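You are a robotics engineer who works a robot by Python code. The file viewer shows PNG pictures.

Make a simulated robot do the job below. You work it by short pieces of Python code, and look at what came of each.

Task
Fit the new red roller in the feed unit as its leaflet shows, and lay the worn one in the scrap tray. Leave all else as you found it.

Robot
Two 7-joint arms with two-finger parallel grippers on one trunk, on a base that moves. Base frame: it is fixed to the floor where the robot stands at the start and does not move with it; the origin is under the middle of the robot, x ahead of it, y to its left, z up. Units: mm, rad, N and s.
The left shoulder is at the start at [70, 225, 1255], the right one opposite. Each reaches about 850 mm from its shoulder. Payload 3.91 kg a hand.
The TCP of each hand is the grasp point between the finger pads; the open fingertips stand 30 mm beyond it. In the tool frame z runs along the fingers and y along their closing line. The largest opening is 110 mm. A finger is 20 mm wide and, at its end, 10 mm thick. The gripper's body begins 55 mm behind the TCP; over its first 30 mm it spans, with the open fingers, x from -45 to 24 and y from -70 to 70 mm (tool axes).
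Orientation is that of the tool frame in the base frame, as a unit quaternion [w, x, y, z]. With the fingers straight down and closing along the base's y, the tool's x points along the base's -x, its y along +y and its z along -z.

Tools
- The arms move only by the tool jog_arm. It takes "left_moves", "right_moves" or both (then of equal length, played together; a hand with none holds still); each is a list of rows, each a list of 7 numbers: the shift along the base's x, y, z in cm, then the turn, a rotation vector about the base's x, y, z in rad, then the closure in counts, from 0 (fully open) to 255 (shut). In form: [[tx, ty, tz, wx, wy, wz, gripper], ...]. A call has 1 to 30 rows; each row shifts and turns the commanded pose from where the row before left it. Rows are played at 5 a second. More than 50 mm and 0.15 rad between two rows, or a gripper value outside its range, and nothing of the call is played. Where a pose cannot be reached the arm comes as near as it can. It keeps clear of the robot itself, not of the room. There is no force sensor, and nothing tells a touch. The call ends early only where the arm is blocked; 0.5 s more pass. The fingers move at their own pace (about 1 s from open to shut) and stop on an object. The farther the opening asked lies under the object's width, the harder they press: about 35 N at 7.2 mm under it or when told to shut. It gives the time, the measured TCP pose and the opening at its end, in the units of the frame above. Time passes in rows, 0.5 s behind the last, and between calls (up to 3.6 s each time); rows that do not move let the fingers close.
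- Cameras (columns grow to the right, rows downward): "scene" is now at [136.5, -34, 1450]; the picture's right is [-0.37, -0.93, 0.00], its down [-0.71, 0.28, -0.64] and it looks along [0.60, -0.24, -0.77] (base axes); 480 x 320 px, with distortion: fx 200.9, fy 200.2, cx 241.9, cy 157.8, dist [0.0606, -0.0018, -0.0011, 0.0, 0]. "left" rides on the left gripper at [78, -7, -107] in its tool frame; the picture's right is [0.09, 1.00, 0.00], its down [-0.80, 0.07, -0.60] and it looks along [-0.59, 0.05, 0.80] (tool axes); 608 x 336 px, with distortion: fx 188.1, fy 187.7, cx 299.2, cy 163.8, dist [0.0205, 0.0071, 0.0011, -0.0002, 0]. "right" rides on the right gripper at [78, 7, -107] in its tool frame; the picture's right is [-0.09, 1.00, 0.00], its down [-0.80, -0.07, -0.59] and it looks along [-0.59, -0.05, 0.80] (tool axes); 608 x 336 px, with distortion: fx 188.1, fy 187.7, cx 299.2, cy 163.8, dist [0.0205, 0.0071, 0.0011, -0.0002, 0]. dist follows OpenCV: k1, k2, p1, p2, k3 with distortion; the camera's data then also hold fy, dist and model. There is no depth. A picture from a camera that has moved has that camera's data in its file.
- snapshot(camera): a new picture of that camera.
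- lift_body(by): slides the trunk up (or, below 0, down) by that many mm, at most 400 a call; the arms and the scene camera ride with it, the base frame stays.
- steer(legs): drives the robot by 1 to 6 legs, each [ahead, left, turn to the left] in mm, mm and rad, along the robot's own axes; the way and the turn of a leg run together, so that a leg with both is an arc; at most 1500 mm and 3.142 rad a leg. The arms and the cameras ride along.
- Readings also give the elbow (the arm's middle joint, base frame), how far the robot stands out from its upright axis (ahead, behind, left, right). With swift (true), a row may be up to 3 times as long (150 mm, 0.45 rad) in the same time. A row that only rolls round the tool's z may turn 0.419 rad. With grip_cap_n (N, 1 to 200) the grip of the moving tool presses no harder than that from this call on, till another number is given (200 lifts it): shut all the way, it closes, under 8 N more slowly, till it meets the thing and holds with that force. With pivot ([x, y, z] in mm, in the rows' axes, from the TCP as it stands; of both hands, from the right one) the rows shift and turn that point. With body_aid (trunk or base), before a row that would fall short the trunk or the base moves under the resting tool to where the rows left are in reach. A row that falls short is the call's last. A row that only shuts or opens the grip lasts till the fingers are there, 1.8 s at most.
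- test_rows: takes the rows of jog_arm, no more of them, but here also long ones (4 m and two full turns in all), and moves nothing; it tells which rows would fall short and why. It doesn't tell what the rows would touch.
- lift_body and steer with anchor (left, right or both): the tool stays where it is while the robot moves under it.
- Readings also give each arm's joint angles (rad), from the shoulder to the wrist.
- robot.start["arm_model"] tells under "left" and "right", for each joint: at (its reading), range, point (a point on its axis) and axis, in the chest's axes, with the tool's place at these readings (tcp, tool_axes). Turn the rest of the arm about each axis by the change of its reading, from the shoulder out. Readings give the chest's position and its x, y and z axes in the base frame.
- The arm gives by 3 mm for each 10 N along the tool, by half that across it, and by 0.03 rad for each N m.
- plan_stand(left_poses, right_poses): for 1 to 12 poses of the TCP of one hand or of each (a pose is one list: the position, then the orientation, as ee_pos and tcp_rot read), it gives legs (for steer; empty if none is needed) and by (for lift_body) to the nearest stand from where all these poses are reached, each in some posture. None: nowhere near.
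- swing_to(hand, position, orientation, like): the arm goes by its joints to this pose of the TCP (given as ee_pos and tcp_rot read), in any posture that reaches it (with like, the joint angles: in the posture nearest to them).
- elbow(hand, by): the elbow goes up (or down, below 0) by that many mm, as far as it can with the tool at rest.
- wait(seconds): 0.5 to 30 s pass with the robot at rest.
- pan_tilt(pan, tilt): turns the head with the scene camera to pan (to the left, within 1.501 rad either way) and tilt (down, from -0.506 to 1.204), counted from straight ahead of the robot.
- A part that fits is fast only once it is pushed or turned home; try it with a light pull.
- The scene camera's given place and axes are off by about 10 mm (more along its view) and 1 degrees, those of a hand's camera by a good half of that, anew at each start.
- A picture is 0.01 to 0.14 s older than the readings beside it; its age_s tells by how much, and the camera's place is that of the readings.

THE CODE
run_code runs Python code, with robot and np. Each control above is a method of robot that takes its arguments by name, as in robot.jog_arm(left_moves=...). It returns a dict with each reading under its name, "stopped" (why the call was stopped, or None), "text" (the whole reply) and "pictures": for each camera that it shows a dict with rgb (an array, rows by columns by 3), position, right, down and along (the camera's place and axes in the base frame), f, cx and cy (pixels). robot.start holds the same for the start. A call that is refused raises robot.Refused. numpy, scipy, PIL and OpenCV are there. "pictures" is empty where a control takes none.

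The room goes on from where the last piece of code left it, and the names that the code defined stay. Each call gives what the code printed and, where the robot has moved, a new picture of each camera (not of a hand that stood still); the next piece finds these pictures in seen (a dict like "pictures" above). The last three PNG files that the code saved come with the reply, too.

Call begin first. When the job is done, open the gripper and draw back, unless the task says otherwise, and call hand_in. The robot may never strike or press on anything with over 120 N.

Request:
begin()

```text
The code runs in /workdir/runs/start0.
t: 0.0
left_ee_pos: [516.0, 51.4, 1020.7]
left_tcp_rot: [-0.001, 0.0, 1.0, 0.0]
left_grip_width: 110.1
left_joint angles: [1.782, 0.3, -1.765, 1.459, -1.461, 0.213, 2.721]
left_elbow: [355.4, 292.4, 1311.6]
right_ee_pos: [382.6, -339.8, 1077.0]
right_tcp_rot: [-0.001, 0.0, 1.0, 0.0]
right_grip_width: 109.8
right_joint angles: [-0.325, 2.042, 0.417, 2.152, -1.358, 0.394, 2.368]
right_elbow: [133.7, -490.2, 1386.3]
trunk travel left (down, up): [-750.0, 190.0]
robot x, y, heading: [0.4, -3.1, 0.002]
stands out: [565.0, 265.0, 364.0, 571.0]
chest position: [5.1, -1.6, 1254.4]
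chest axes: [[1.0, 0.0, -0.004], [0.0, 1.0, 0.0014], [0.004, -0.0014, 1.0]]
head pan, tilt: [-0.377, 0.871]
at 0 s; pictures: scene, right, left
```

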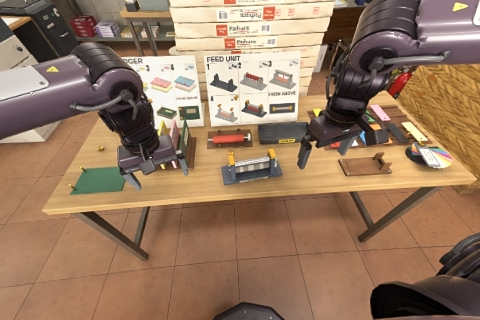

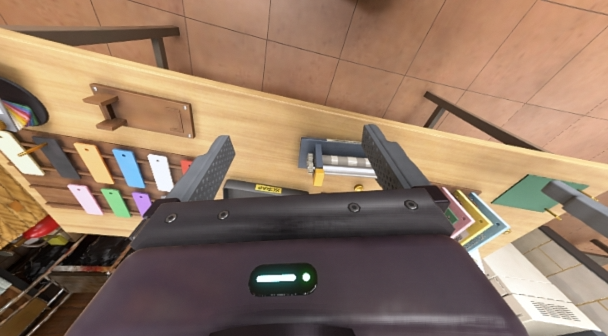

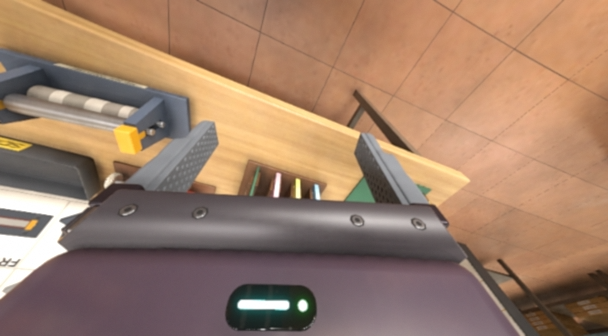

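```python
from PIL import Image
import cv2
print(robot.start.keys())
for k,p in robot.start['pictures'].items():
    print(k,{a:b for a,b in p.items() if a!='rgb'})
print(robot.start['arm_model'])
def crop(p,box,s,name):
    im=Image.fromarray(p['rgb'] if isinstance(p,dict) else p).crop(box)
    im=im.resize((int(im.width*s),int(im.height*s)),Image.LANCZOS); im.save(name)
p=robot.start['pictures']['scene']
crop(p,(190,40,330,200),7,'a.png')
crop(p,(0,0,480,320),3,'b.png')
```

```text
dict_keys(['stopped', 'text', 't', 'left_ee_pos', 'left_tcp_rot', 'left_grip_width', 'left_joint angles', 'left_elbow', 'right_ee_pos', 'right_tcp_rot', 'right_grip_width', 'right_joint angles', 'right_elbow', 'trunk travel left (down, up)', 'robot x, y, heading', 'stands out', 'chest position', 'chest axes', 'head pan, tilt', 'pictures', 'arm_model'])
scene {'position': array([ 136.5,  -34. , 1450. ]), 'right': array([-3.683e-01, -9.297e-01,  2.000e-04]), 'down': array([-0.7134,  0.2825, -0.6413]), 'along': array([ 0.5962, -0.2363, -0.7673]), 'f': 200.9, 'cx': 241.9, 'cy': 157.8, 'fy': 200.2, 'dist': array([ 0.0606, -0.0018, -0.0011,  0.    ,  0.    ]), 'model': 'radial', 'age_s': 0.041}
right {'position': array([ 307. , -332.4, 1182.6]), 'right': array([8.770e-02, 9.962e-01, 3.000e-04]), 'down': array([ 0.8016, -0.0707,  0.5935]), 'along': array([ 0.5913, -0.0519, -0.8048]), 'f': 188.1, 'cx': 299.2, 'cy': 163.8, 'fy': 187.7, 'dist': array([ 0.0205,  0.0071,  0.0011, -0.0002,  0.    ]), 'model': 'radial', 'age_s': 0.039}
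left {'position': array([ 438.7,   46.7, 1129.7]), 'right': array([-0.088 ,  0.9961,  0.001 ]), 'down': array([0.802 , 0.0703, 0.5932]), 'along': array([ 0.5908,  0.0531, -0.8051]), 'f': 188.1, 'cx': 299.2, 'cy': 163.8, 'fy': 187.7, 'dist': array([ 0.0205,  0.0071,  0.0011, -0.0002,  0.    ]), 'model': 'radial', 'age_s': 0.047}
{'left': {'at': [1.78163, 0.30055, -1.7654, 1.4584, -1.46136, 0.21206, 2.72079], 'range': [[-1.15192, 2.96706], [-0.40143, 2.56563], [-2.56563, 2.56563], [0.03491, 2.51327], [-1.46608, 1.46608], [-2.00713, 2.00713], [-3.00197, 3.00197]], 'point': [[65.0, 156.7, 0.2], [65.0, 226.7, 0.1], [149.0, 253.4, 18.4], [351.5, 296.9, 58.6], [491.2, 48.9, 33.8], [506.1, 55.2, -39.4], [506.5, 55.1, -94.4]], 'axis': [[0.0, -1.0, 0.0014], [-0.2131, 0.0014, 0.977], [-0.9332, -0.2963, -0.2032], [0.1532, 0.1834, -0.971], [-0.8909, -0.3997, -0.216], [-0.4084, 0.9128, -0.0045], [-0.007, 0.0018, 1.0]], 'slides': [False, False, False, False, False, False, False], 'tcp': [507.5, 54.9, -229.4], 'tool_axes': [[-1.0, 0.0, -0.007], [0.0, 1.0, -0.0018], [0.007, -0.0018, -1.0]]}, 'right': {'at': [-0.32481, 2.04151, 0.41783, 2.15182, -1.35804, 0.39514, 2.36911], 'range': [[-1.15192, 2.96706], [-0.40143, 2.56563], [-2.56563, 2.56563], [0.03491, 2.51327], [-1.46608, 1.46608], [-2.00713, 2.00713], [-3.00197, 3.00197]], 'point': [[65.0, -153.3, 0.7], [65.0, -223.3, 0.8], [77.9, -303.4, 39.6], [127.6, -486.8, 131.3], [352.2, -316.5, 84.7], [373.3, -336.8, 15.6], [373.7, -336.9, -39.4]], 'axis': [[0.0, -1.0, 0.0014], [-0.949, 0.0004, 0.3154], [0.143, -0.8907, 0.4316], [-0.1281, 0.4157, 0.9004], [0.6581, -0.6435, 0.3908], [0.6981, 0.716, 0.0034], [0.0069, -0.0021, -1.0]], 'slides': [False, False, False, False, False, False, False], 'tcp': [374.6, -337.2, -174.4], 'tool_axes': [[-1.0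, 0.0003, -0.0069], [0.0004, 1.0, -0.0021], [0.0069, -0.0021, -1.0]]}}
at 0 s; pictures: a.png, b.png
```

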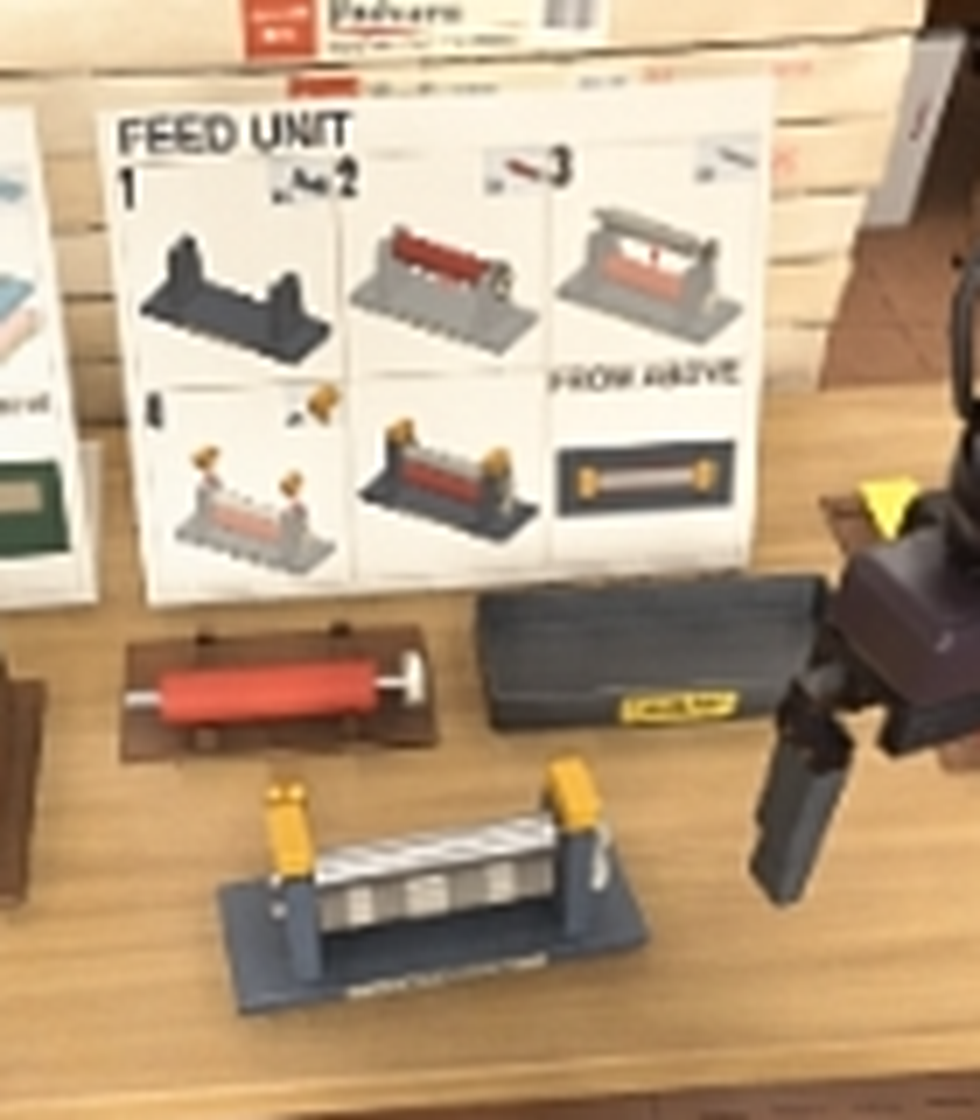

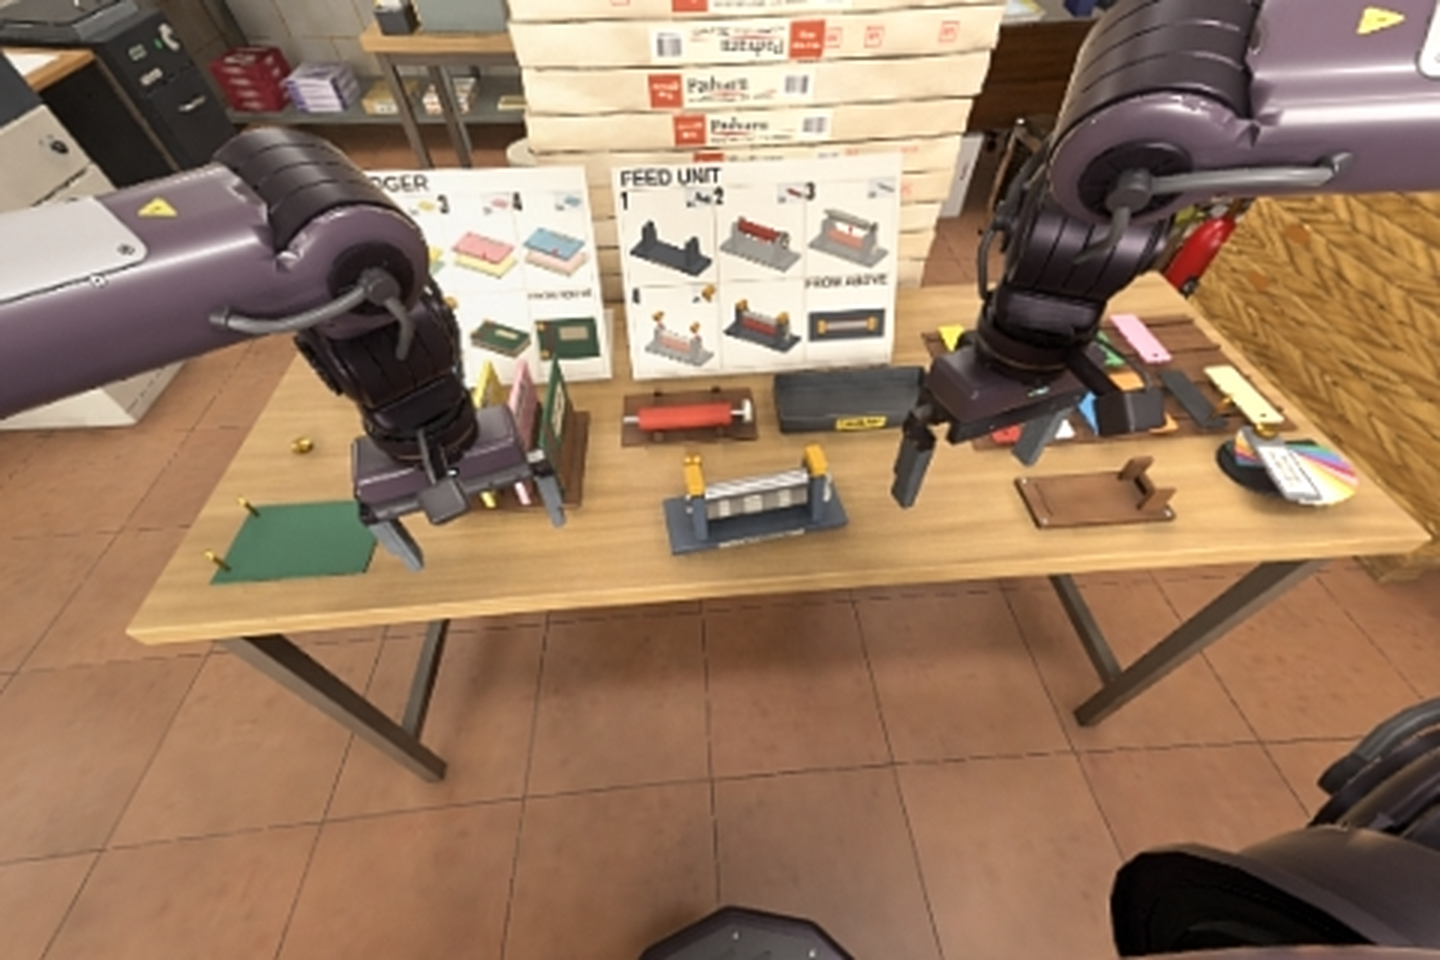

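```python
from scipy.spatial.transform import Rotation as Rot
np.set_printoptions(precision=3,suppress=True,linewidth=160)
def Kof(p): return np.array([[p['f'],0,p['cx']],[0,p.get('fy',p['f']),p['cy']],[0,0,1.]])
def Rof(p): return np.array([p['right'],p['down'],p['along']]).T
def ray(p,u,v):
    x=cv2.undistortPoints(np.array([[[u,v]]],float),Kof(p),np.array(p['dist'],float))[0,0]
    d=Rof(p)@np.array([x[0],x[1],1]); return np.array(p['position'],float),d/np.linalg.norm(d)
def onz(p,u,v,z):
    o,d=ray(p,u,v); return o+d*(z-o[2])/d[2]
def proj(p,X):
    X=np.atleast_2d(np.array(X,float)); c=(X-p['position'])@Rof(p)
    uv,_=cv2.projectPoints(c,np.zeros(3),np.zeros(3),Kof(p),np.array(p['dist'],float)); return uv[:,0,:]
def tri(obs):
    A=np.zeros((3,3));b=np.zeros(3)
    rs=[ray(*o) for o in obs]
    for o,d in rs:
        M=np.eye(3)-np.outer(d,d);A+=M;b+=M@o
    X=np.linalg.solve(A,b)
    return X,[round(float(np.linalg.norm(np.cross(X-o,d))),1) for o,d in rs]
P0=robot.start['pictures']
S,L,R=P0['scene'],P0['left'],P0['right']
print('table corner',tri([(S,42.5,210),(L,470,179)]))
print('unit near-left',tri([(S,224,184),(L,188,97)]))
print('unit near-right',tri([(S,282.5,173.5),(R,301,138)]))
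print('cap L',tri([(S,231.5,160),(L,127,137)]))
print('cap R',tri([(S,272,153),(R,318,179)]))
crop(L,(0,30,250,230),5,'a.png')
crop(R,(200,110,420,220),6,'b.png')
```

```text
table corner (array([703.506, 487.436, 772.215]), [5.4, 5.4])
unit near-left (array([ 547.972, -125.521,  806.067]), [6.0, 6.0])
unit near-right (array([ 502.085, -346.017,  816.206]), [3.6, 3.6])
cap L (array([ 575.044, -167.234,  900.685]), [6.1, 6.1])
cap R (array([ 550.552, -316.096,  899.139]), [4.2, 4.2])
at 0 s; pictures: a.png, b.png
```

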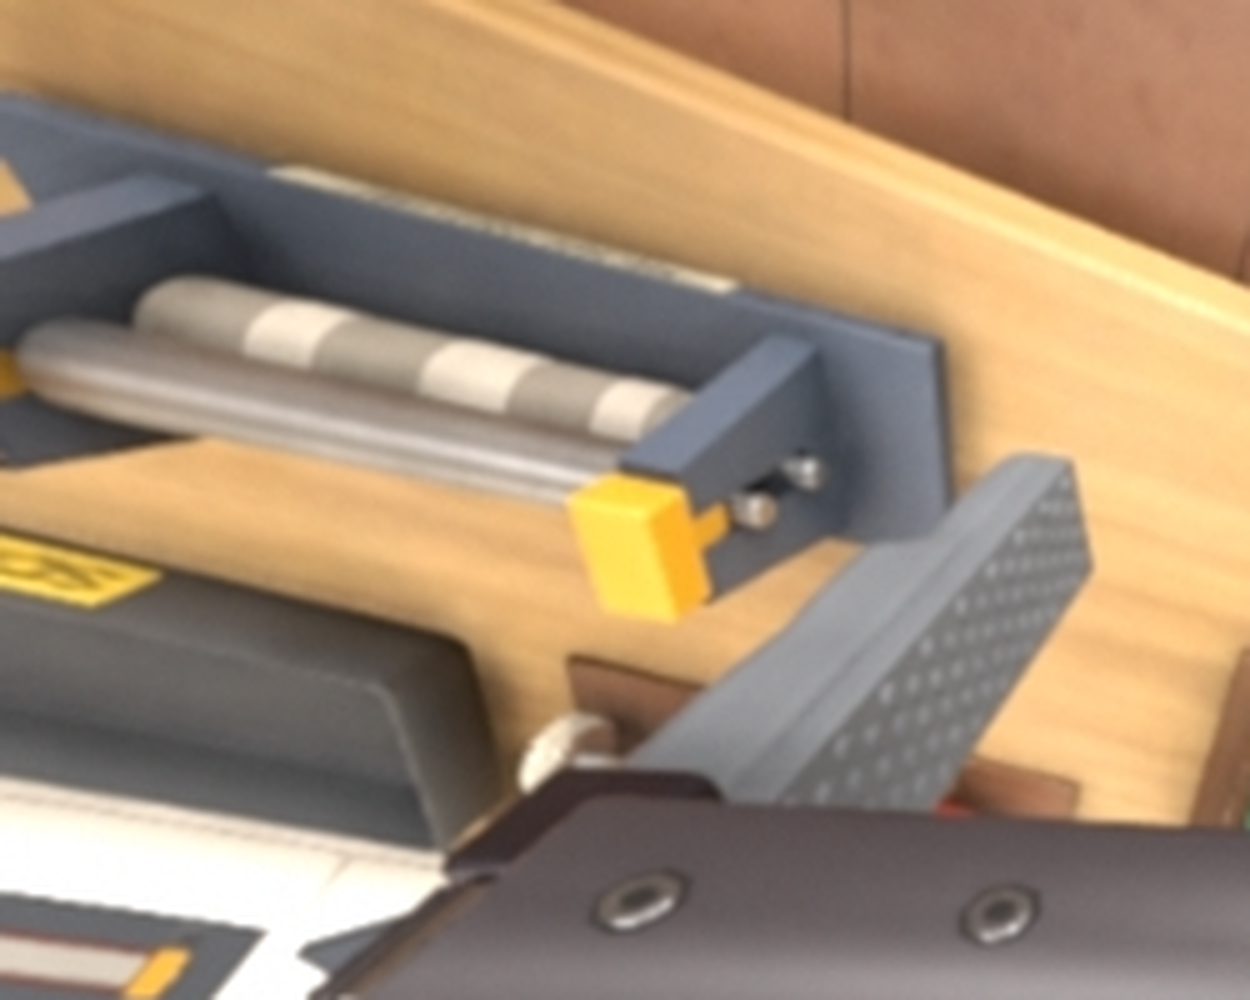

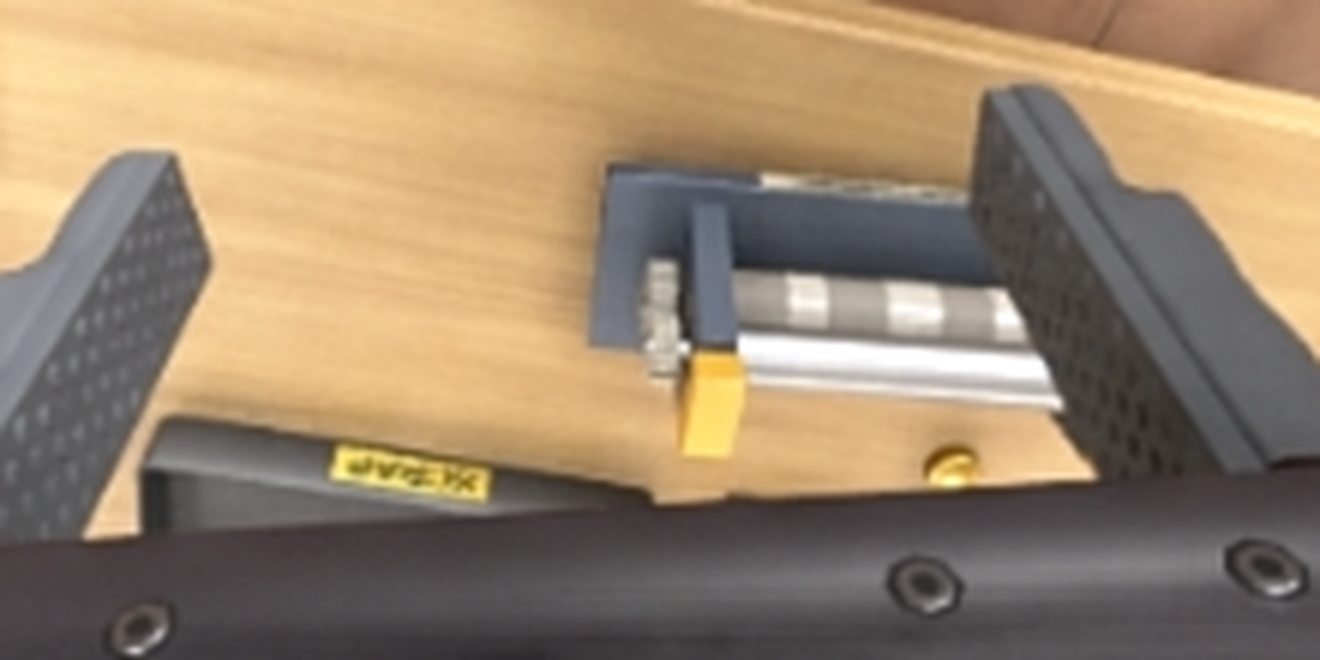

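```python
for n,(u,v) in dict(leafBL=(211,126.5),leafBR=(297,121),trayNL=(260,144),cradNL=(207,149),cradNR=(253,147),edge1=(100,209),edge2=(400,186),unitNL=(224,185),unitNR=(282.5,175),ledg=(194,169),brown=(338,160)).items():
    print(n,onz(S,u,v,790))
state=dict(robot.start)
def upd(r):
    for k,v in r.items():
        if k not in('pictures',): state[k]=v
    if r.get('stopped'): print('STOPPED',r['stopped'])
    return r
def q2R(q): return Rot.from_quat([q[1],q[2],q[3],q[0]])
def R2q(R): 
    q=R.as_quat(); return [float(q[3]),float(q[0]),float(q[1]),float(q[2])]
def pose(h): return np.array(state[h+'_ee_pos'],float),q2R(state[h+'_tcp_rot'])
DOWN=q2R([0,0,1,0])
def ori(yaw,pitch=0,roll=0):
    # pitch>0: fingers tilt forward (along heading yaw)
    return Rot.from_euler('z',yaw)*Rot.from_euler('y',-pitch)*Rot.from_euler('x',roll)*DOWN
grip={'left':0,'right':0}
def rows_to(p0,R0,p1,R1,g,step=30,rstep=0.1):
    d=np.array(p1,float)-p0; w=(R1*R0.inv()).as_rotvec()
    n=int(max(1,np.ceil(np.linalg.norm(d)/step),np.ceil(np.linalg.norm(w)/rstep)))
    return [[*(d/n/10),*(w/n),g] for i in range(n)]
def tolist(rows): return [[float(x) for x in r] for r in rows]
def test(h,wps):
    p,Rr=pose(h); rows=[]
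    for p1,R1 in wps:
        rows+=rows_to(p,Rr,p1,R1,grip[h],step=4000,rstep=3.2); p,Rr=np.array(p1,float),R1
    r=robot.test_rows(**{h+'_moves':tolist(rows)}); print(r['text']); return r
print(ori(0,0.5).as_matrix())
test('right',[([600,-330,1030],ori(-0.33,0.9))])
```

```text
leafBL [ 891.807 -170.243  790.   ]
leafBR [ 771.923 -583.194  790.   ]
trayNL [ 695.228 -343.803  790.   ]
cradNL [ 753.729 -112.126  790.   ]
cradNR [ 689.858 -306.816  790.   ]
edge1 [614.408 301.229 790.   ]
edge2 [ 305.356 -732.309  790.   ]
unitNL [ 547.595 -123.018  790.   ]
unitNR [ 506.384 -354.636  790.   ]
ledg [665.631 -33.7   790.   ]
brown [ 489.759 -606.798  790.   ]
[[-0.878  0.     0.479]
 [ 0.     1.     0.   ]
 [-0.479  0.    -0.878]]
every row is in reach
at 0 s; pictures: scene
```

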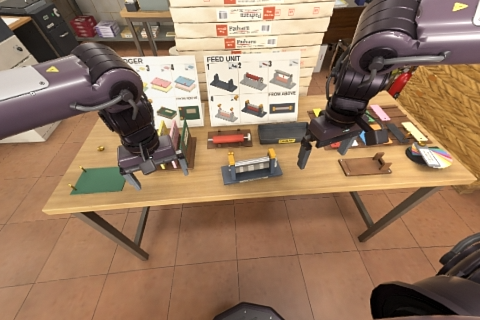

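```python
def jog(h,rows,**kw):
    rows=tolist(rows); r=None
    for i in range(0,len(rows),30):
        r=upd(robot.jog_arm(**{h+'_moves':rows[i:i+30]},**kw))
        if r.get('stopped'): print(r['text']); break
    return r
def move(h,p1,R1=None,g=None,step=30,rstep=0.1,**kw):
    p,Rr=pose(h)
    if R1 is None: R1=Rr
    if g is not None: grip[h]=g
    r=jog(h,rows_to(p,Rr,p1,R1,grip[h],step,rstep),**kw)
    p,Rr=pose(h)
    print(h,'at',p,'err',p-np.array(p1),'roterr',(Rr*R1.inv()).as_rotvec(),'w',state[h+'_grip_width'])
    return r
def snap(c):
    r=robot.snapshot(camera=c); return r['pictures'][c]
def show(p,name,s=2.5,box=None,flip=True):
    im=Image.fromarray(p['rgb'])
    if box: im=im.crop(box)
    im=im.resize((int(im.width*s),int(im.height*s)),Image.LANCZOS)
    if flip: im=im.rotate(180)
    im.save(name)
r=move('right',[660,-327,1090],ori(-0.283,0.75))
print(r['text'])
p=snap('right'); show(p,'a.png',3,(50,0,560,260))
```

```text
right at [ 661.1 -328.7 1090. ] err [ 1.1 -1.7  0. ] roterr [-0.004 -0.002  0.003] w 109.8
t: 3.2
left_ee_pos: [515.9, 51.6, 1020.8]
left_tcp_rot: [-0.001, 0.0, 1.0, 0.0]
left_grip_width: 110.1
left_joint angles: [1.784, 0.3, -1.763, 1.461, -1.464, 0.213, 2.723]
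left_elbow: [355.4, 292.4, 1311.6]
right_ee_pos: [661.1, -328.7, 1090.0]
right_tcp_rot: [0.364, 0.129, 0.921, -0.053]
right_grip_width: 109.8
right_joint angles: [-0.883, 2.386, 0.695, 1.648, -0.815, -0.22, 2.66]
right_elbow: [253.1, -423.6, 1384.4]
right joints allow a turn about the tool's z of: [0.524, -5.76]
trunk travel left (down, up): [-750.0, 190.0]
robot x, y, heading: [0.4, -3.1, 0.002]
stands out: [705.0, 265.0, 364.0, 504.0]
chest position: [5.5, -0.7, 1253.5]
chest axes: [[1.0, 0.0, -0.0046], [0.0, 1.0, 0.0011], [0.0046, -0.0011, 1.0]]
head pan, tilt: [-0.377, 0.871]
at 3 s; pictures: scene, right, a.png
```

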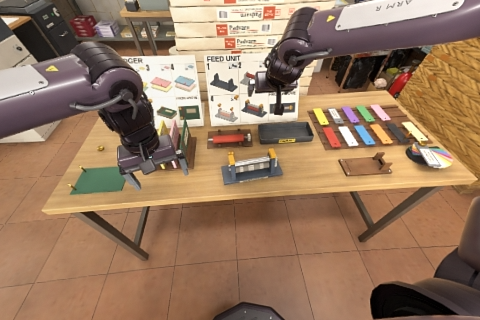

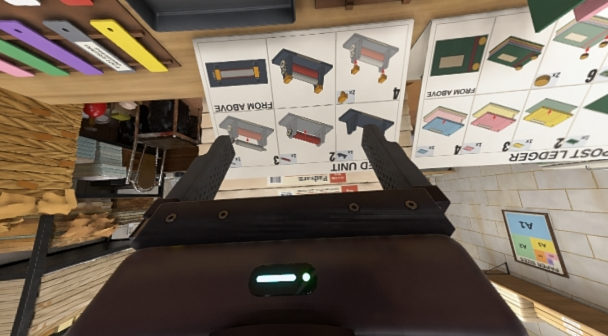

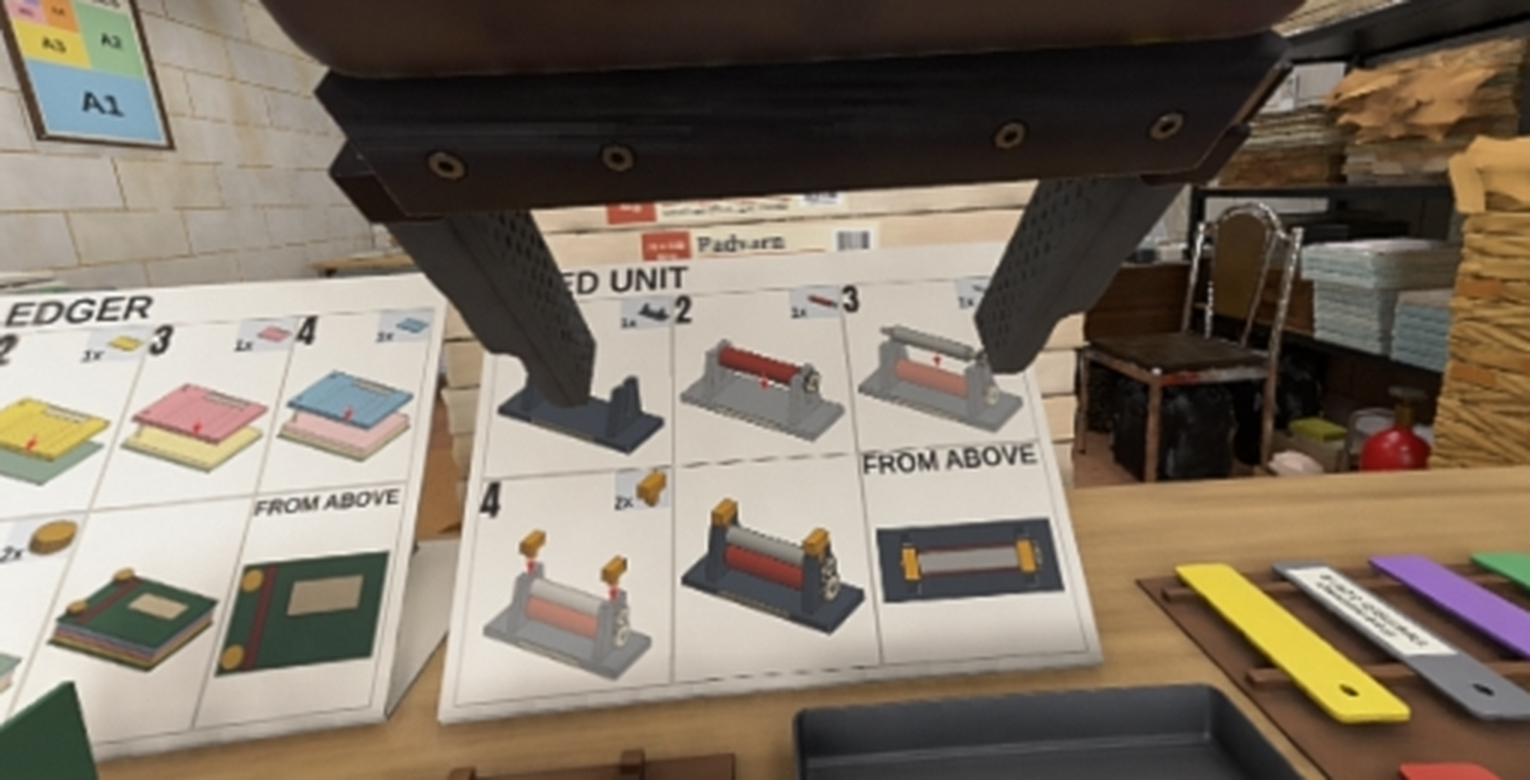

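```python
A1=p
def uf(x,y,s,box): return (box[2]-x/s-0.5, box[3]-y/s-0.5)
b=(50,0,560,260)
print(tri([(A1,*uf(440,722,3,b)),(S,211,126.5)]))
print(tri([(A1,*uf(1100,662,3,b)),(S,297,121)]))
print(tri([(A1,*uf(688,268,3,b)),(S,240,56)]))
print(tri([(A1,*uf(1036,447,3,b)),(S,295.7,91.5)]))
show(A1,'a.png',7,(190,30,420,170))
```

```text
(array([ 899.525, -170.943,  790.285]), [5.3, 5.3])
(array([ 820.499, -624.655,  738.548]), [1.1, 1.1])
(array([ 992.877, -364.556, 1050.278]), [0.2, 0.2])
(array([ 867.681, -606.783,  895.148]), [1.6, 1.6])
at 3 s; pictures: a.png
```

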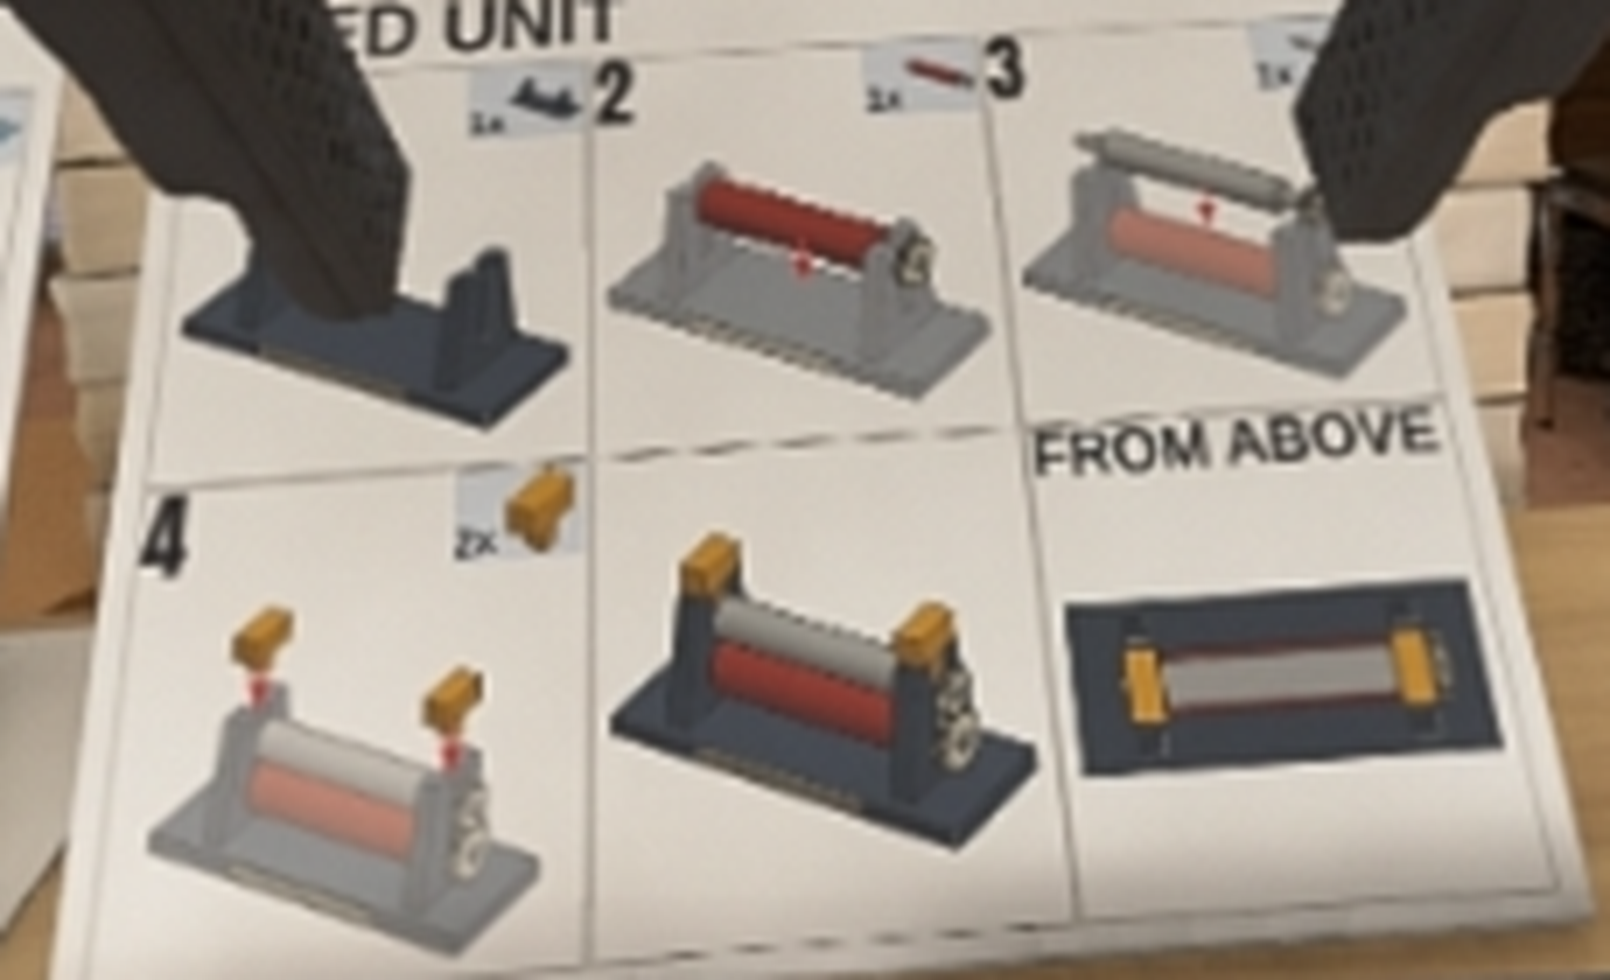

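```python
test('right',[([775,-365,1030],ori(-0.283,0.85))])
r=move('right',[775,-365,1030],ori(-0.283,0.85))
A2=snap('right'); show(A2,'a.png',4,(110,0,510,220))
```

```text
right hand would fall short: row 1 (row 1: joint 1, 2 at its end (1 is at the shoulder); short by 29.0 mm and 0.017 rad; another posture of the arm reaches the last pose; with body_aid the robot looks for a place from which the rows are in reach)
right at [ 748.4 -356.  1044.7] err [-26.6   9.   14.7] roterr [ 0.012  0.017 -0.001] w 109.8
at 5 s; pictures: scene, right, a.png
```

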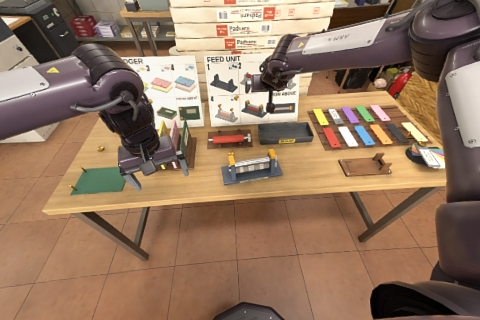

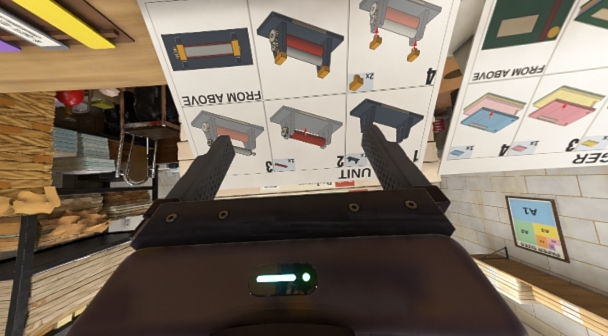

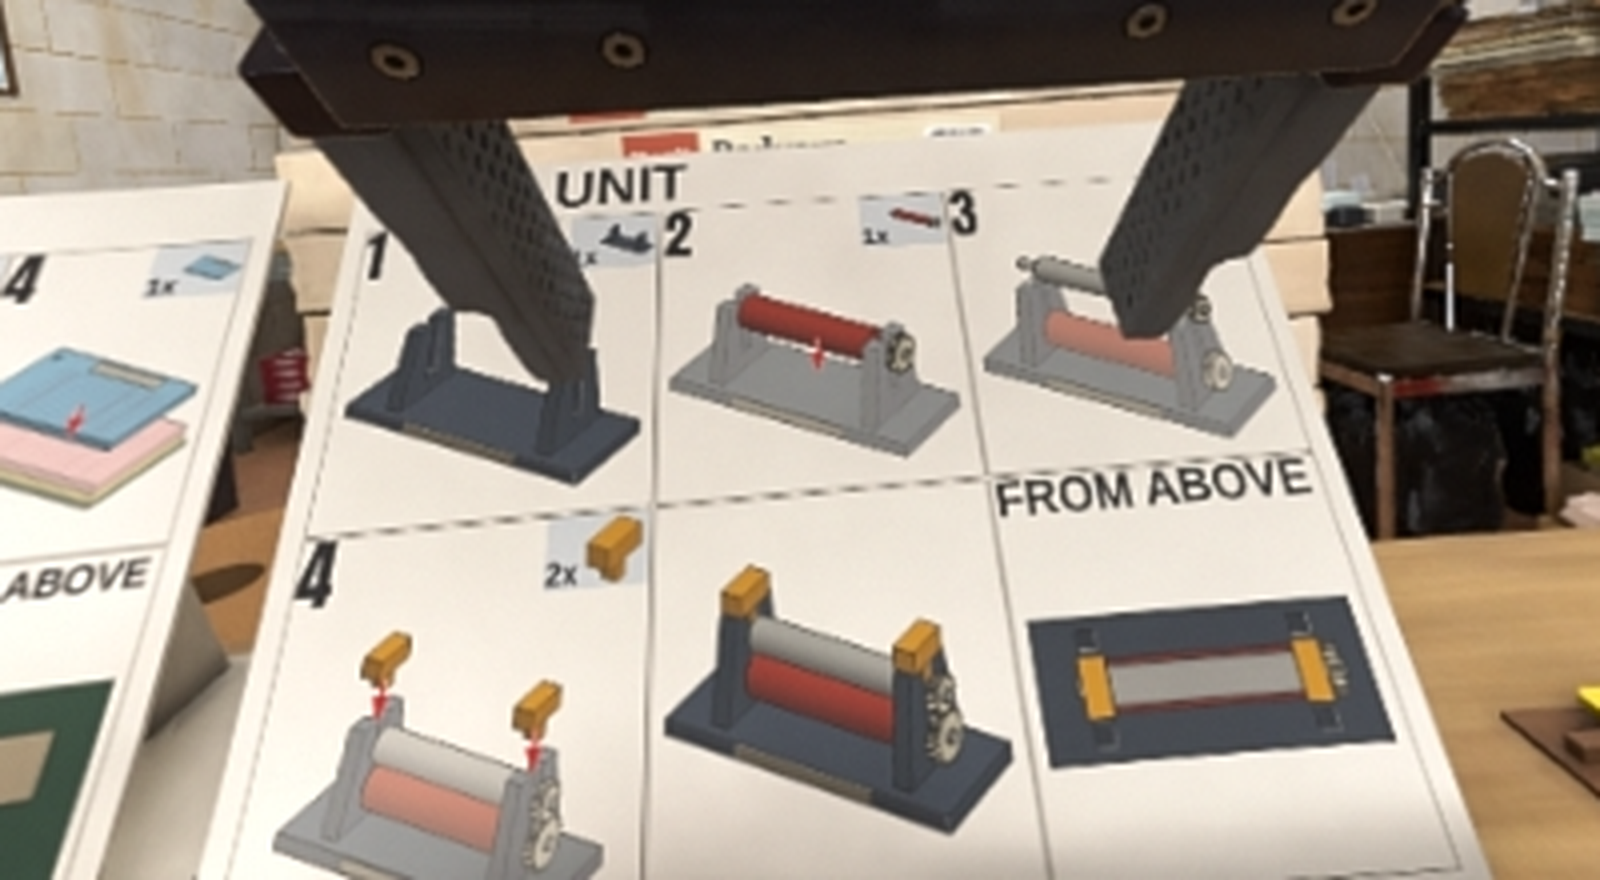

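```python
r=move('right',[520,-340,1060],ori(-0.21,0.2))
print(state['right_joint angles'],state['right_elbow'])
AM=robot.start['arm_model']
def fk(h,q):
    m=AM[h]; T=np.eye(4); pts=[]
    for i in range(7):
        a=np.array(m['axis'][i]);a=a/np.linalg.norm(a);c=np.array(m['point'][i])
        pts.append((T@np.r_[c,1])[:3])
        Ri=Rot.from_rotvec(a*(q[i]-m['at'][i])).as_matrix()
        Ti=np.eye(4);Ti[:3,:3]=Ri;Ti[:3,3]=c-Ri@c;T=T@Ti
    p=(T@np.r_[m['tcp'],1])[:3];Rm=T[:3,:3]@np.array(m['tool_axes']).T
    return p,Rm,np.array(pts)
def chest(): return np.array(state['chest position']),np.array(state['chest axes']).T
c,Ca=chest(); p,Rm,pts=fk('right',state['right_joint angles']); print(c+Ca@p, Ca@Rm, pose('right')[1].as_matrix())
def P(p,R): return [float(x) for x in p]+R2q(R)
r=robot.plan_stand(left_poses=[P([560,-240,880],ori(-0.21+np.pi/2*s)) for s in (-1,)]+[P([560,-240,1000],ori(-0.21-np.pi/2))],right_poses=[P([560,-240,850],ori(-0.21+np.pi/2)),P([760,-200,830],ori(-0.3+np.pi/2)),P([720,-450,840],ori(-0.3+np.pi/2))])
print(r['text'])
A3=snap('right'); show(A3,'a.png',4,(150,0,550,220))
```

```text
right at [ 520.8 -337.2 1059.4] err [ 0.8  2.8 -0.6] roterr [-0.002 -0.003  0.002] w 109.8
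[-0.759, 2.224, 0.681, 1.796, -1.15, 0.23, 2.541] [216.9, -457.6, 1383.6]
[ 516.542 -336.544 1062.759] [[-0.957  0.204  0.204]
 [ 0.199  0.979 -0.044]
 [-0.209 -0.001 -0.978]] [[-0.958  0.206  0.198]
 [ 0.202  0.979 -0.043]
 [-0.202 -0.001 -0.979]]
legs: [[225.0, -75.0, 0.0]]
by: 0.0
at 7 s; pictures: scene, right, a.png
```

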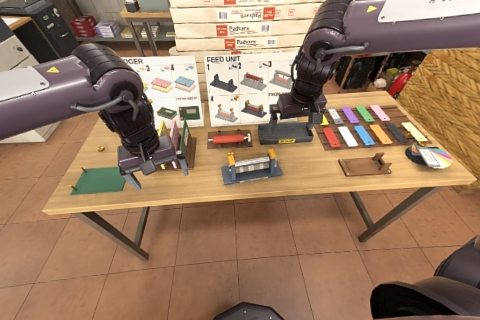

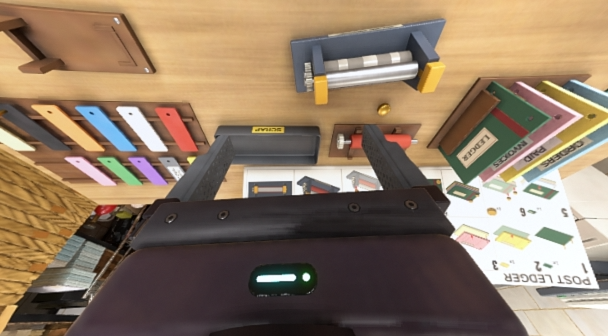

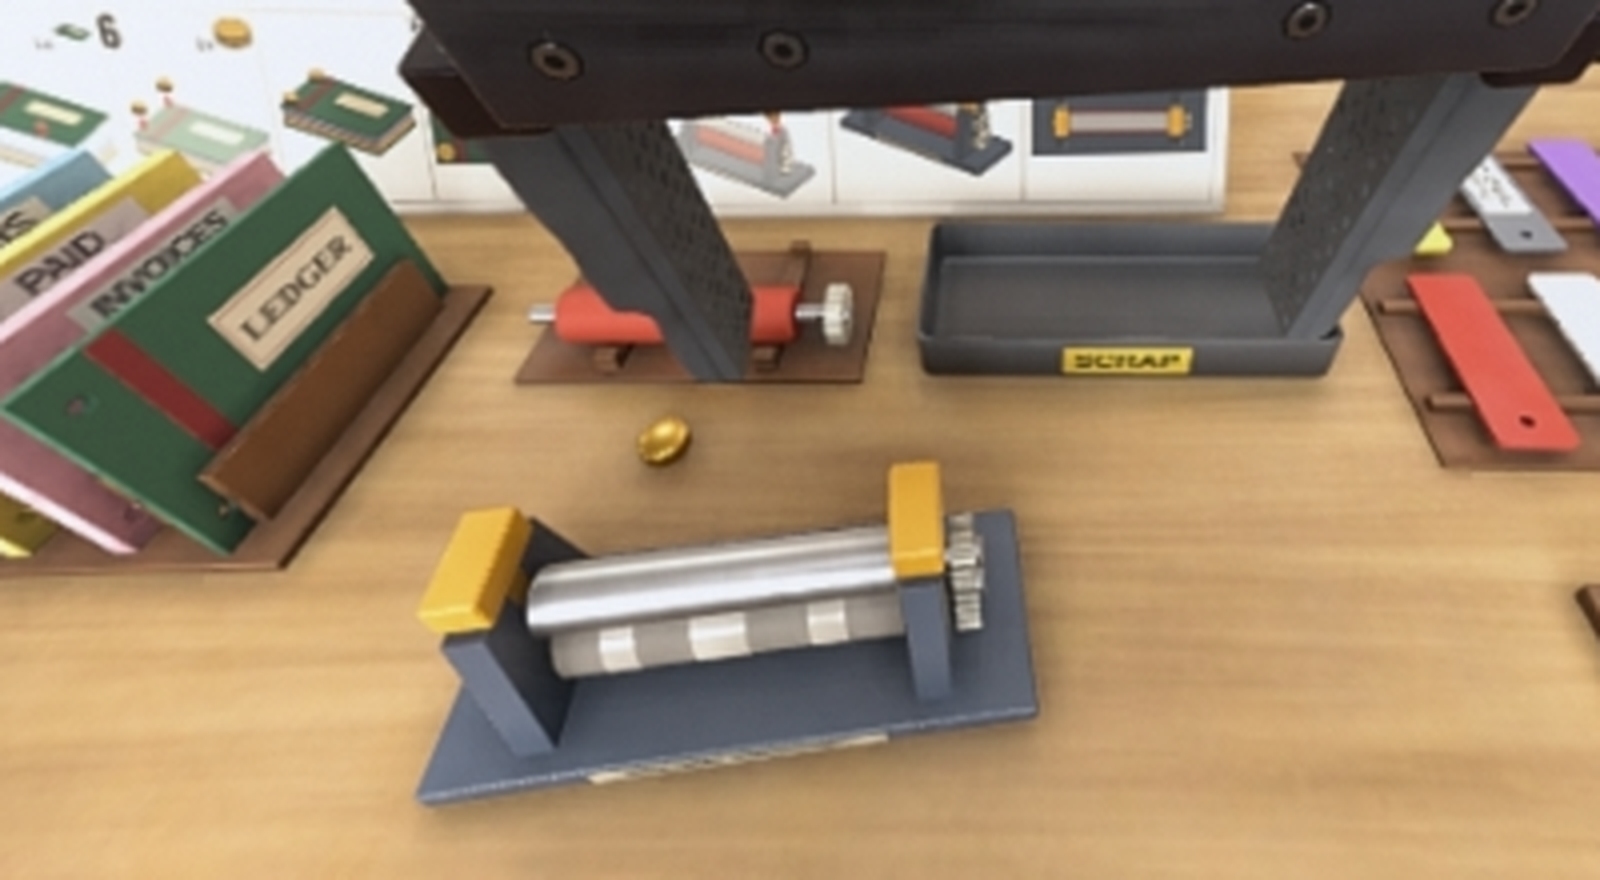

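```python
from scipy.optimize import least_squares
def ik(h,p,Rt,cp,Ca,q0=None,n=6,seed=0):
    m=AM[h];rg=np.array(m['range']);mid=rg.mean(1);hw=(rg[:,1]-rg[:,0])/2
    pl=Ca.T@(np.array(p)-cp);Rl=Ca.T@Rt.as_matrix()
    rng=np.random.default_rng(seed);best=[]
    def f(q):
        pp,Rm,_=fk(h,q)
        return np.r_[(pp-pl)/2,Rot.from_matrix(Rm@Rl.T).as_rotvec()*200,((q-mid)/hw)**3*1.0]
    for i in range(n):
        qq=np.array(q0) if (q0 is not None and i==0) else mid+hw*rng.uniform(-.7,.7,7)
        s=least_squares(f,np.clip(qq,rg[:,0]+1e-3,rg[:,1]-1e-3),bounds=(rg[:,0],rg[:,1]),max_nfev=60)
        e=np.linalg.norm(s.fun[:6]);mar=np.min(np.minimum(s.x-rg[:,0],rg[:,1]-s.x))
        best.append((s.cost,e,mar,s.x,cp+Ca@fk(h,s.x)[2][3]))
    best.sort(key=lambda a:a[0]);return best
import time;t0=time.time()
for base,hd,zc in [((190,-130),-0.25,1254),((190,-130),-0.25,1330)]:
    cp=np.array([*base,zc]);Ca=Rot.from_euler('z',hd).as_matrix()
    print(base,hd,zc)
    for h,p,y in [('right',[560,-240,850],1.36),('right',[560,-240,1000],1.36),('right',[760,-200,830],1.27),('right',[720,-450,840],1.27),('right',[500,-450,820],1.36),('left',[560,-240,880],-1.78),('left',[560,-240,1000],-1.78)]:
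        b=ik(h,p,ori(y),cp,Ca,n=3)[0];print(h,p,'e%.2f mar%.2f'%(b[1],b[2]),b[3],b[4].round())
print(time.time()-t0)
```

```text
(190, -130) -0.25 1254
right [560, -240, 850] e0.00 mar0.36 [ 1.563  0.21  -2.042  1.724 -1.102 -0.073  1.458] [ 474. -480. 1245.]
right [560, -240, 1000] e0.00 mar0.39 [ 2.049  0.229 -2.039  1.948 -1.075  0.312  1.647] [ 444. -477. 1384.]
right [760, -200, 830] e0.01 mar0.08 [ 0.869 -0.317 -0.394  0.538 -0.729 -1.405 -0.308] [ 444. -321. 1087.]
right [720, -450, 840] e0.00 mar0.32 [ 1.455  0.305 -1.979  0.905 -1.151  0.182  0.711] [ 460. -504. 1214.]
right [500, -450, 820] e0.01 mar0.23 [-0.2    0.085 -0.084  1.973  0.331 -1.781 -1.835] [ 154. -376.  958.]
left [560, -240, 880] e0.00 mar0.36 [ 1.659  0.103 -2.042  1.709 -1.103  0.03   1.632] [ 603.   12. 1273.]
left [560, -240, 1000] e0.00 mar0.39 [ 2.038  0.124 -2.017  1.87  -1.072  0.339  1.766] [ 577.   25. 1383.]
(190, -130) -0.25 1330
right [560, -240, 850] e0.00 mar0.35 [ 1.278  0.218 -1.949  1.52  -1.114 -0.26   1.257] [ 460. -478. 1239.]
right [560, -240, 1000] e0.00 mar0.38 [ 1.815  0.211 -2.061  1.864 -1.085  0.111  1.581] [ 468. -478. 1395.]
right [760, -200, 830] e1.58 mar0.00 [ 0.895 -0.401 -0.383  0.228 -0.178 -1.177 -0.811] [ 447. -298. 1175.]
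right [720, -450, 840] e0.02 mar0.46 [ 0.638  0.061 -0.119  0.796 -0.719 -1.386 -0.75 ] [ 383. -427. 1103.]
right [500, -450, 820] e0.01 mar0.38 [-0.202 -0.023  0.126  1.763 -0.431 -1.562 -1.307] [ 160. -349. 1033.]
left [560, -240, 880] e0.00 mar0.34 [ 1.387  0.109 -1.991  1.528 -1.126 -0.161  1.461] [ 597.   15. 1268.]
left [560, -240, 1000] e0.00 mar0.38 [ 1.805  0.106 -2.043  1.786 -1.089  0.14   1.698] [ 597.   15. 1392.]
4.650934219360352
at 7 s; pictures: none, as the robot has not moved
```

```python
for base,hd,zc in [((205,-105),-0.22,1200)]:
    cp=np.array([*base,zc]);Ca=Rot.from_euler('z',hd).as_matrix()
    print(base,hd,zc)
    for h,p,y in [('right',[560,-240,850],1.36),('right',[560,-160,900],1.36),('right',[560,-240,1000],1.36),('right',[760,-200,830],1.27),('right',[760,-200,980],1.27),('right',[720,-450,840],1.27),('right',[500,-450,820],1.36),('left',[560,-240,880],-1.78),('left',[560,-240,1000],-1.78)]:
        b=ik(h,p,ori(y),cp,Ca,q0=[1.6,0.2,-2.0,1.7,-1.1,0,1.5],n=1)[0];print(h,p,'e%.2f mar%.2f'%(b[1],b[2]),b[3],b[4].round())
cp,Ca=chest()
for b in ik('right',[400,-260,1080],ori(1.5),cp,Ca,q0=[1.6,0.2,-2.0,1.7,-1.1,0,1.5],n=4): print(b)
```

```text
(205, -105) -0.22 1200
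right [560, -240, 850] e0.00 mar0.37 [ 1.754  0.342 -2.076  1.942 -1.096  0.011  1.548] [ 480. -481. 1245.]
right [560, -160, 900] e0.00 mar0.39 [ 1.908  0.095 -2.019  1.901 -1.073  0.193  1.768] [ 496. -410. 1293.]
right [560, -240, 1000] e0.00 mar0.36 [ 2.218  0.378 -2.031  2.082 -1.103  0.429  1.656] [ 426. -479. 1367.]
right [760, -200, 830] e0.02 mar0.23 [ 1.549 -0.168 -2.08   0.787 -1.183  0.338  1.106] [ 520. -335. 1186.]
right [760, -200, 980] e0.01 mar0.26 [ 1.971 -0.142 -2.21   1.042 -1.147  0.689  1.284] [ 501. -340. 1306.]
right [720, -450, 840] e0.00 mar0.30 [ 1.629  0.485 -2.061  1.16  -1.163  0.231  0.79 ] [ 460. -518. 1208.]
right [500, -450, 820] e0.01 mar0.25 [ 1.497  1.144 -1.917  2.055 -1.215 -0.212  0.868] [ 299. -627. 1185.]
left [560, -240, 880] e0.00 mar0.37 [ 1.824 -0.012 -2.014  1.725 -1.095  0.189  1.735] [ 598.   17. 1268.]
left [560, -240, 1000] e0.00 mar0.40 [ 2.179  0.026 -1.956  1.817 -1.065  0.507  1.812] [ 560.   37. 1367.]
(np.float64(0.7146513329714675), np.float64(0.011204004910704226), np.float64(0.09894119083268316), array([ 2.429,  0.975, -2.28 ,  2.137, -1.367,  0.395,  1.108]), array([ 198.177, -464.864, 1384.74 ]))
(np.float64(0.7146513331781086), np.float64(0.011203908374267343), np.float64(0.09893655307304616), array([ 2.429,  0.975, -2.28 ,  2.137, -1.367,  0.395,  1.108]), array([ 198.177, -464.865, 1384.739]))
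(np.float64(2364.9995456760894), np.float64(68.76348428580818), np.float64(1.1102230246251565e-13), array([-0.101, -0.011,  0.104,  2.331, -0.   , -2.007, -1.605]), array([  59.361, -224.067,  955.892]))
(np.float64(20814.28469469889), np.float64(204.02055588055845), np.float64(5.551115123125783e-17), array([ 2.193, -0.401,  0.965,  2.513, -1.466,  2.007, -2.109]), array([ 292.862, -123.094, 1430.25 ]))
at 7 s; pictures: none, as the robot has not moved
```

```python
r=move('left',[440,130,1080],ori(-0.6))
cp,Ca=chest()
b=ik('right',[420,-260,1080],ori(0.6),cp,Ca,q0=[2.2,0.6,-2.2,2.0,-1.2,0.3,1.9],n=1)[0];print(b)
try:
    r=upd(robot.swing_to(hand='right',position=[420,-260,1080],orientation=R2q(ori(0.6)),like=[float(x) for x in b[3]]));print(r['text'])
except robot.Refused as e: print('ref',e)
```

```text
left at [ 438.7  133.6 1080.1] err [-1.3  3.6  0.1] roterr [-0.006 -0.005  0.001] w 110.1
(np.float64(0.6987335253991463), np.float64(0.009345988493964369), np.float64(0.11621247323074191), array([ 2.404,  0.927, -2.285,  2.054, -1.35 ,  0.409,  1.97 ]), array([ 208.212, -454.328, 1388.169]))
t: 16.0
left_ee_pos: [439.5, 131.0, 1080.8]
left_tcp_rot: [0.002, 0.295, 0.956, -0.001]
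left_grip_width: 110.1
left_joint angles: [2.238, 0.581, -2.068, 1.972, -1.255, 0.457, 2.299]
left_elbow: [279.7, 373.2, 1409.1]
right_ee_pos: [419.9, -259.4, 1079.4]
right_tcp_rot: [0.0, -0.296, 0.955, 0.003]
right_grip_width: 109.8
right_joint angles: [2.487, 0.899, -2.375, 2.084, -1.286, 0.442, 1.997]
right_elbow: [201.0, -450.9, 1403.6]
trunk travel left (down, up): [-750.0, 190.0]
robot x, y, heading: [0.4, -3.1, 0.002]
stands out: [491.0, 265.0, 449.0, 531.0]
chest position: [4.7, -0.8, 1254.3]
chest axes: [[1.0, 0.0, -0.0038], [0.0, 1.0, 0.0006], [0.0038, -0.0006, 1.0]]
head pan, tilt: [-0.377, 0.871]
at 16 s; pictures: scene, right, left
```

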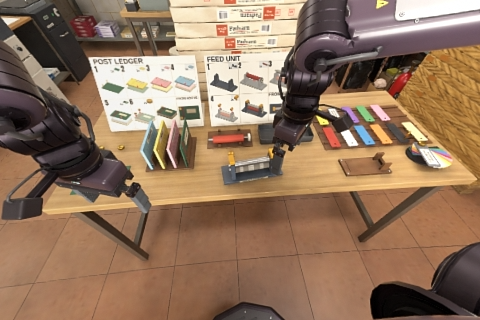

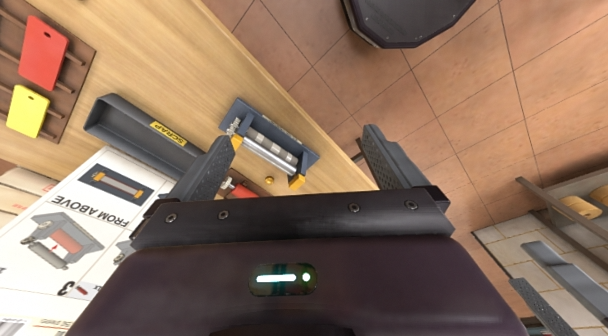

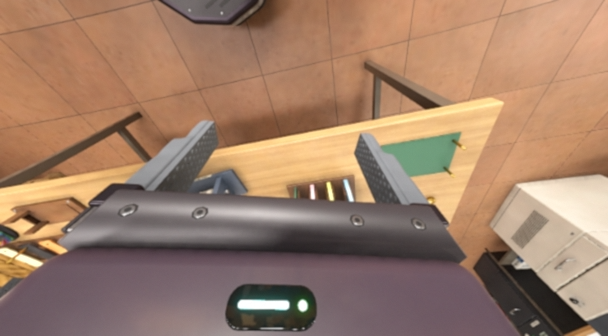

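```python
r=upd(robot.steer(legs=[[0,0,-0.222],[220,-55,0]]));print(r['text'])
r=upd(robot.pan_tilt(pan=-0.1,tilt=1.0))
```

```text
t: 19.3
left_ee_pos: [660.4, -72.3, 1079.7]
left_tcp_rot: [0.0, 0.4, 0.916, 0.0]
left_grip_width: 110.1
left_joint angles: [2.238, 0.578, -2.068, 1.969, -1.257, 0.459, 2.299]
left_elbow: [557.3, 202.7, 1406.5]
right_ee_pos: [554.7, -448.7, 1079.2]
right_tcp_rot: [0.0, -0.186, 0.983, 0.004]
right_grip_width: 109.8
right_joint angles: [2.485, 0.897, -2.375, 2.082, -1.285, 0.443, 1.997]
right_elbow: [297.9, -584.9, 1402.7]
trunk travel left (down, up): [-749.0, 191.0]
robot x, y, heading: [200.8, -101.1, -0.222]
stands out: [492.0, 265.0, 448.0, 531.0]
chest position: [207.9, -103.5, 1253.1]
chest axes: [[0.9746, -0.2241, -0.0048], [0.2241, 0.9746, 0.0008], [0.0045, -0.0018, 1.0]]
head pan, tilt: [-0.377, 0.871]
at 20 s; pictures: scene, right, left
```

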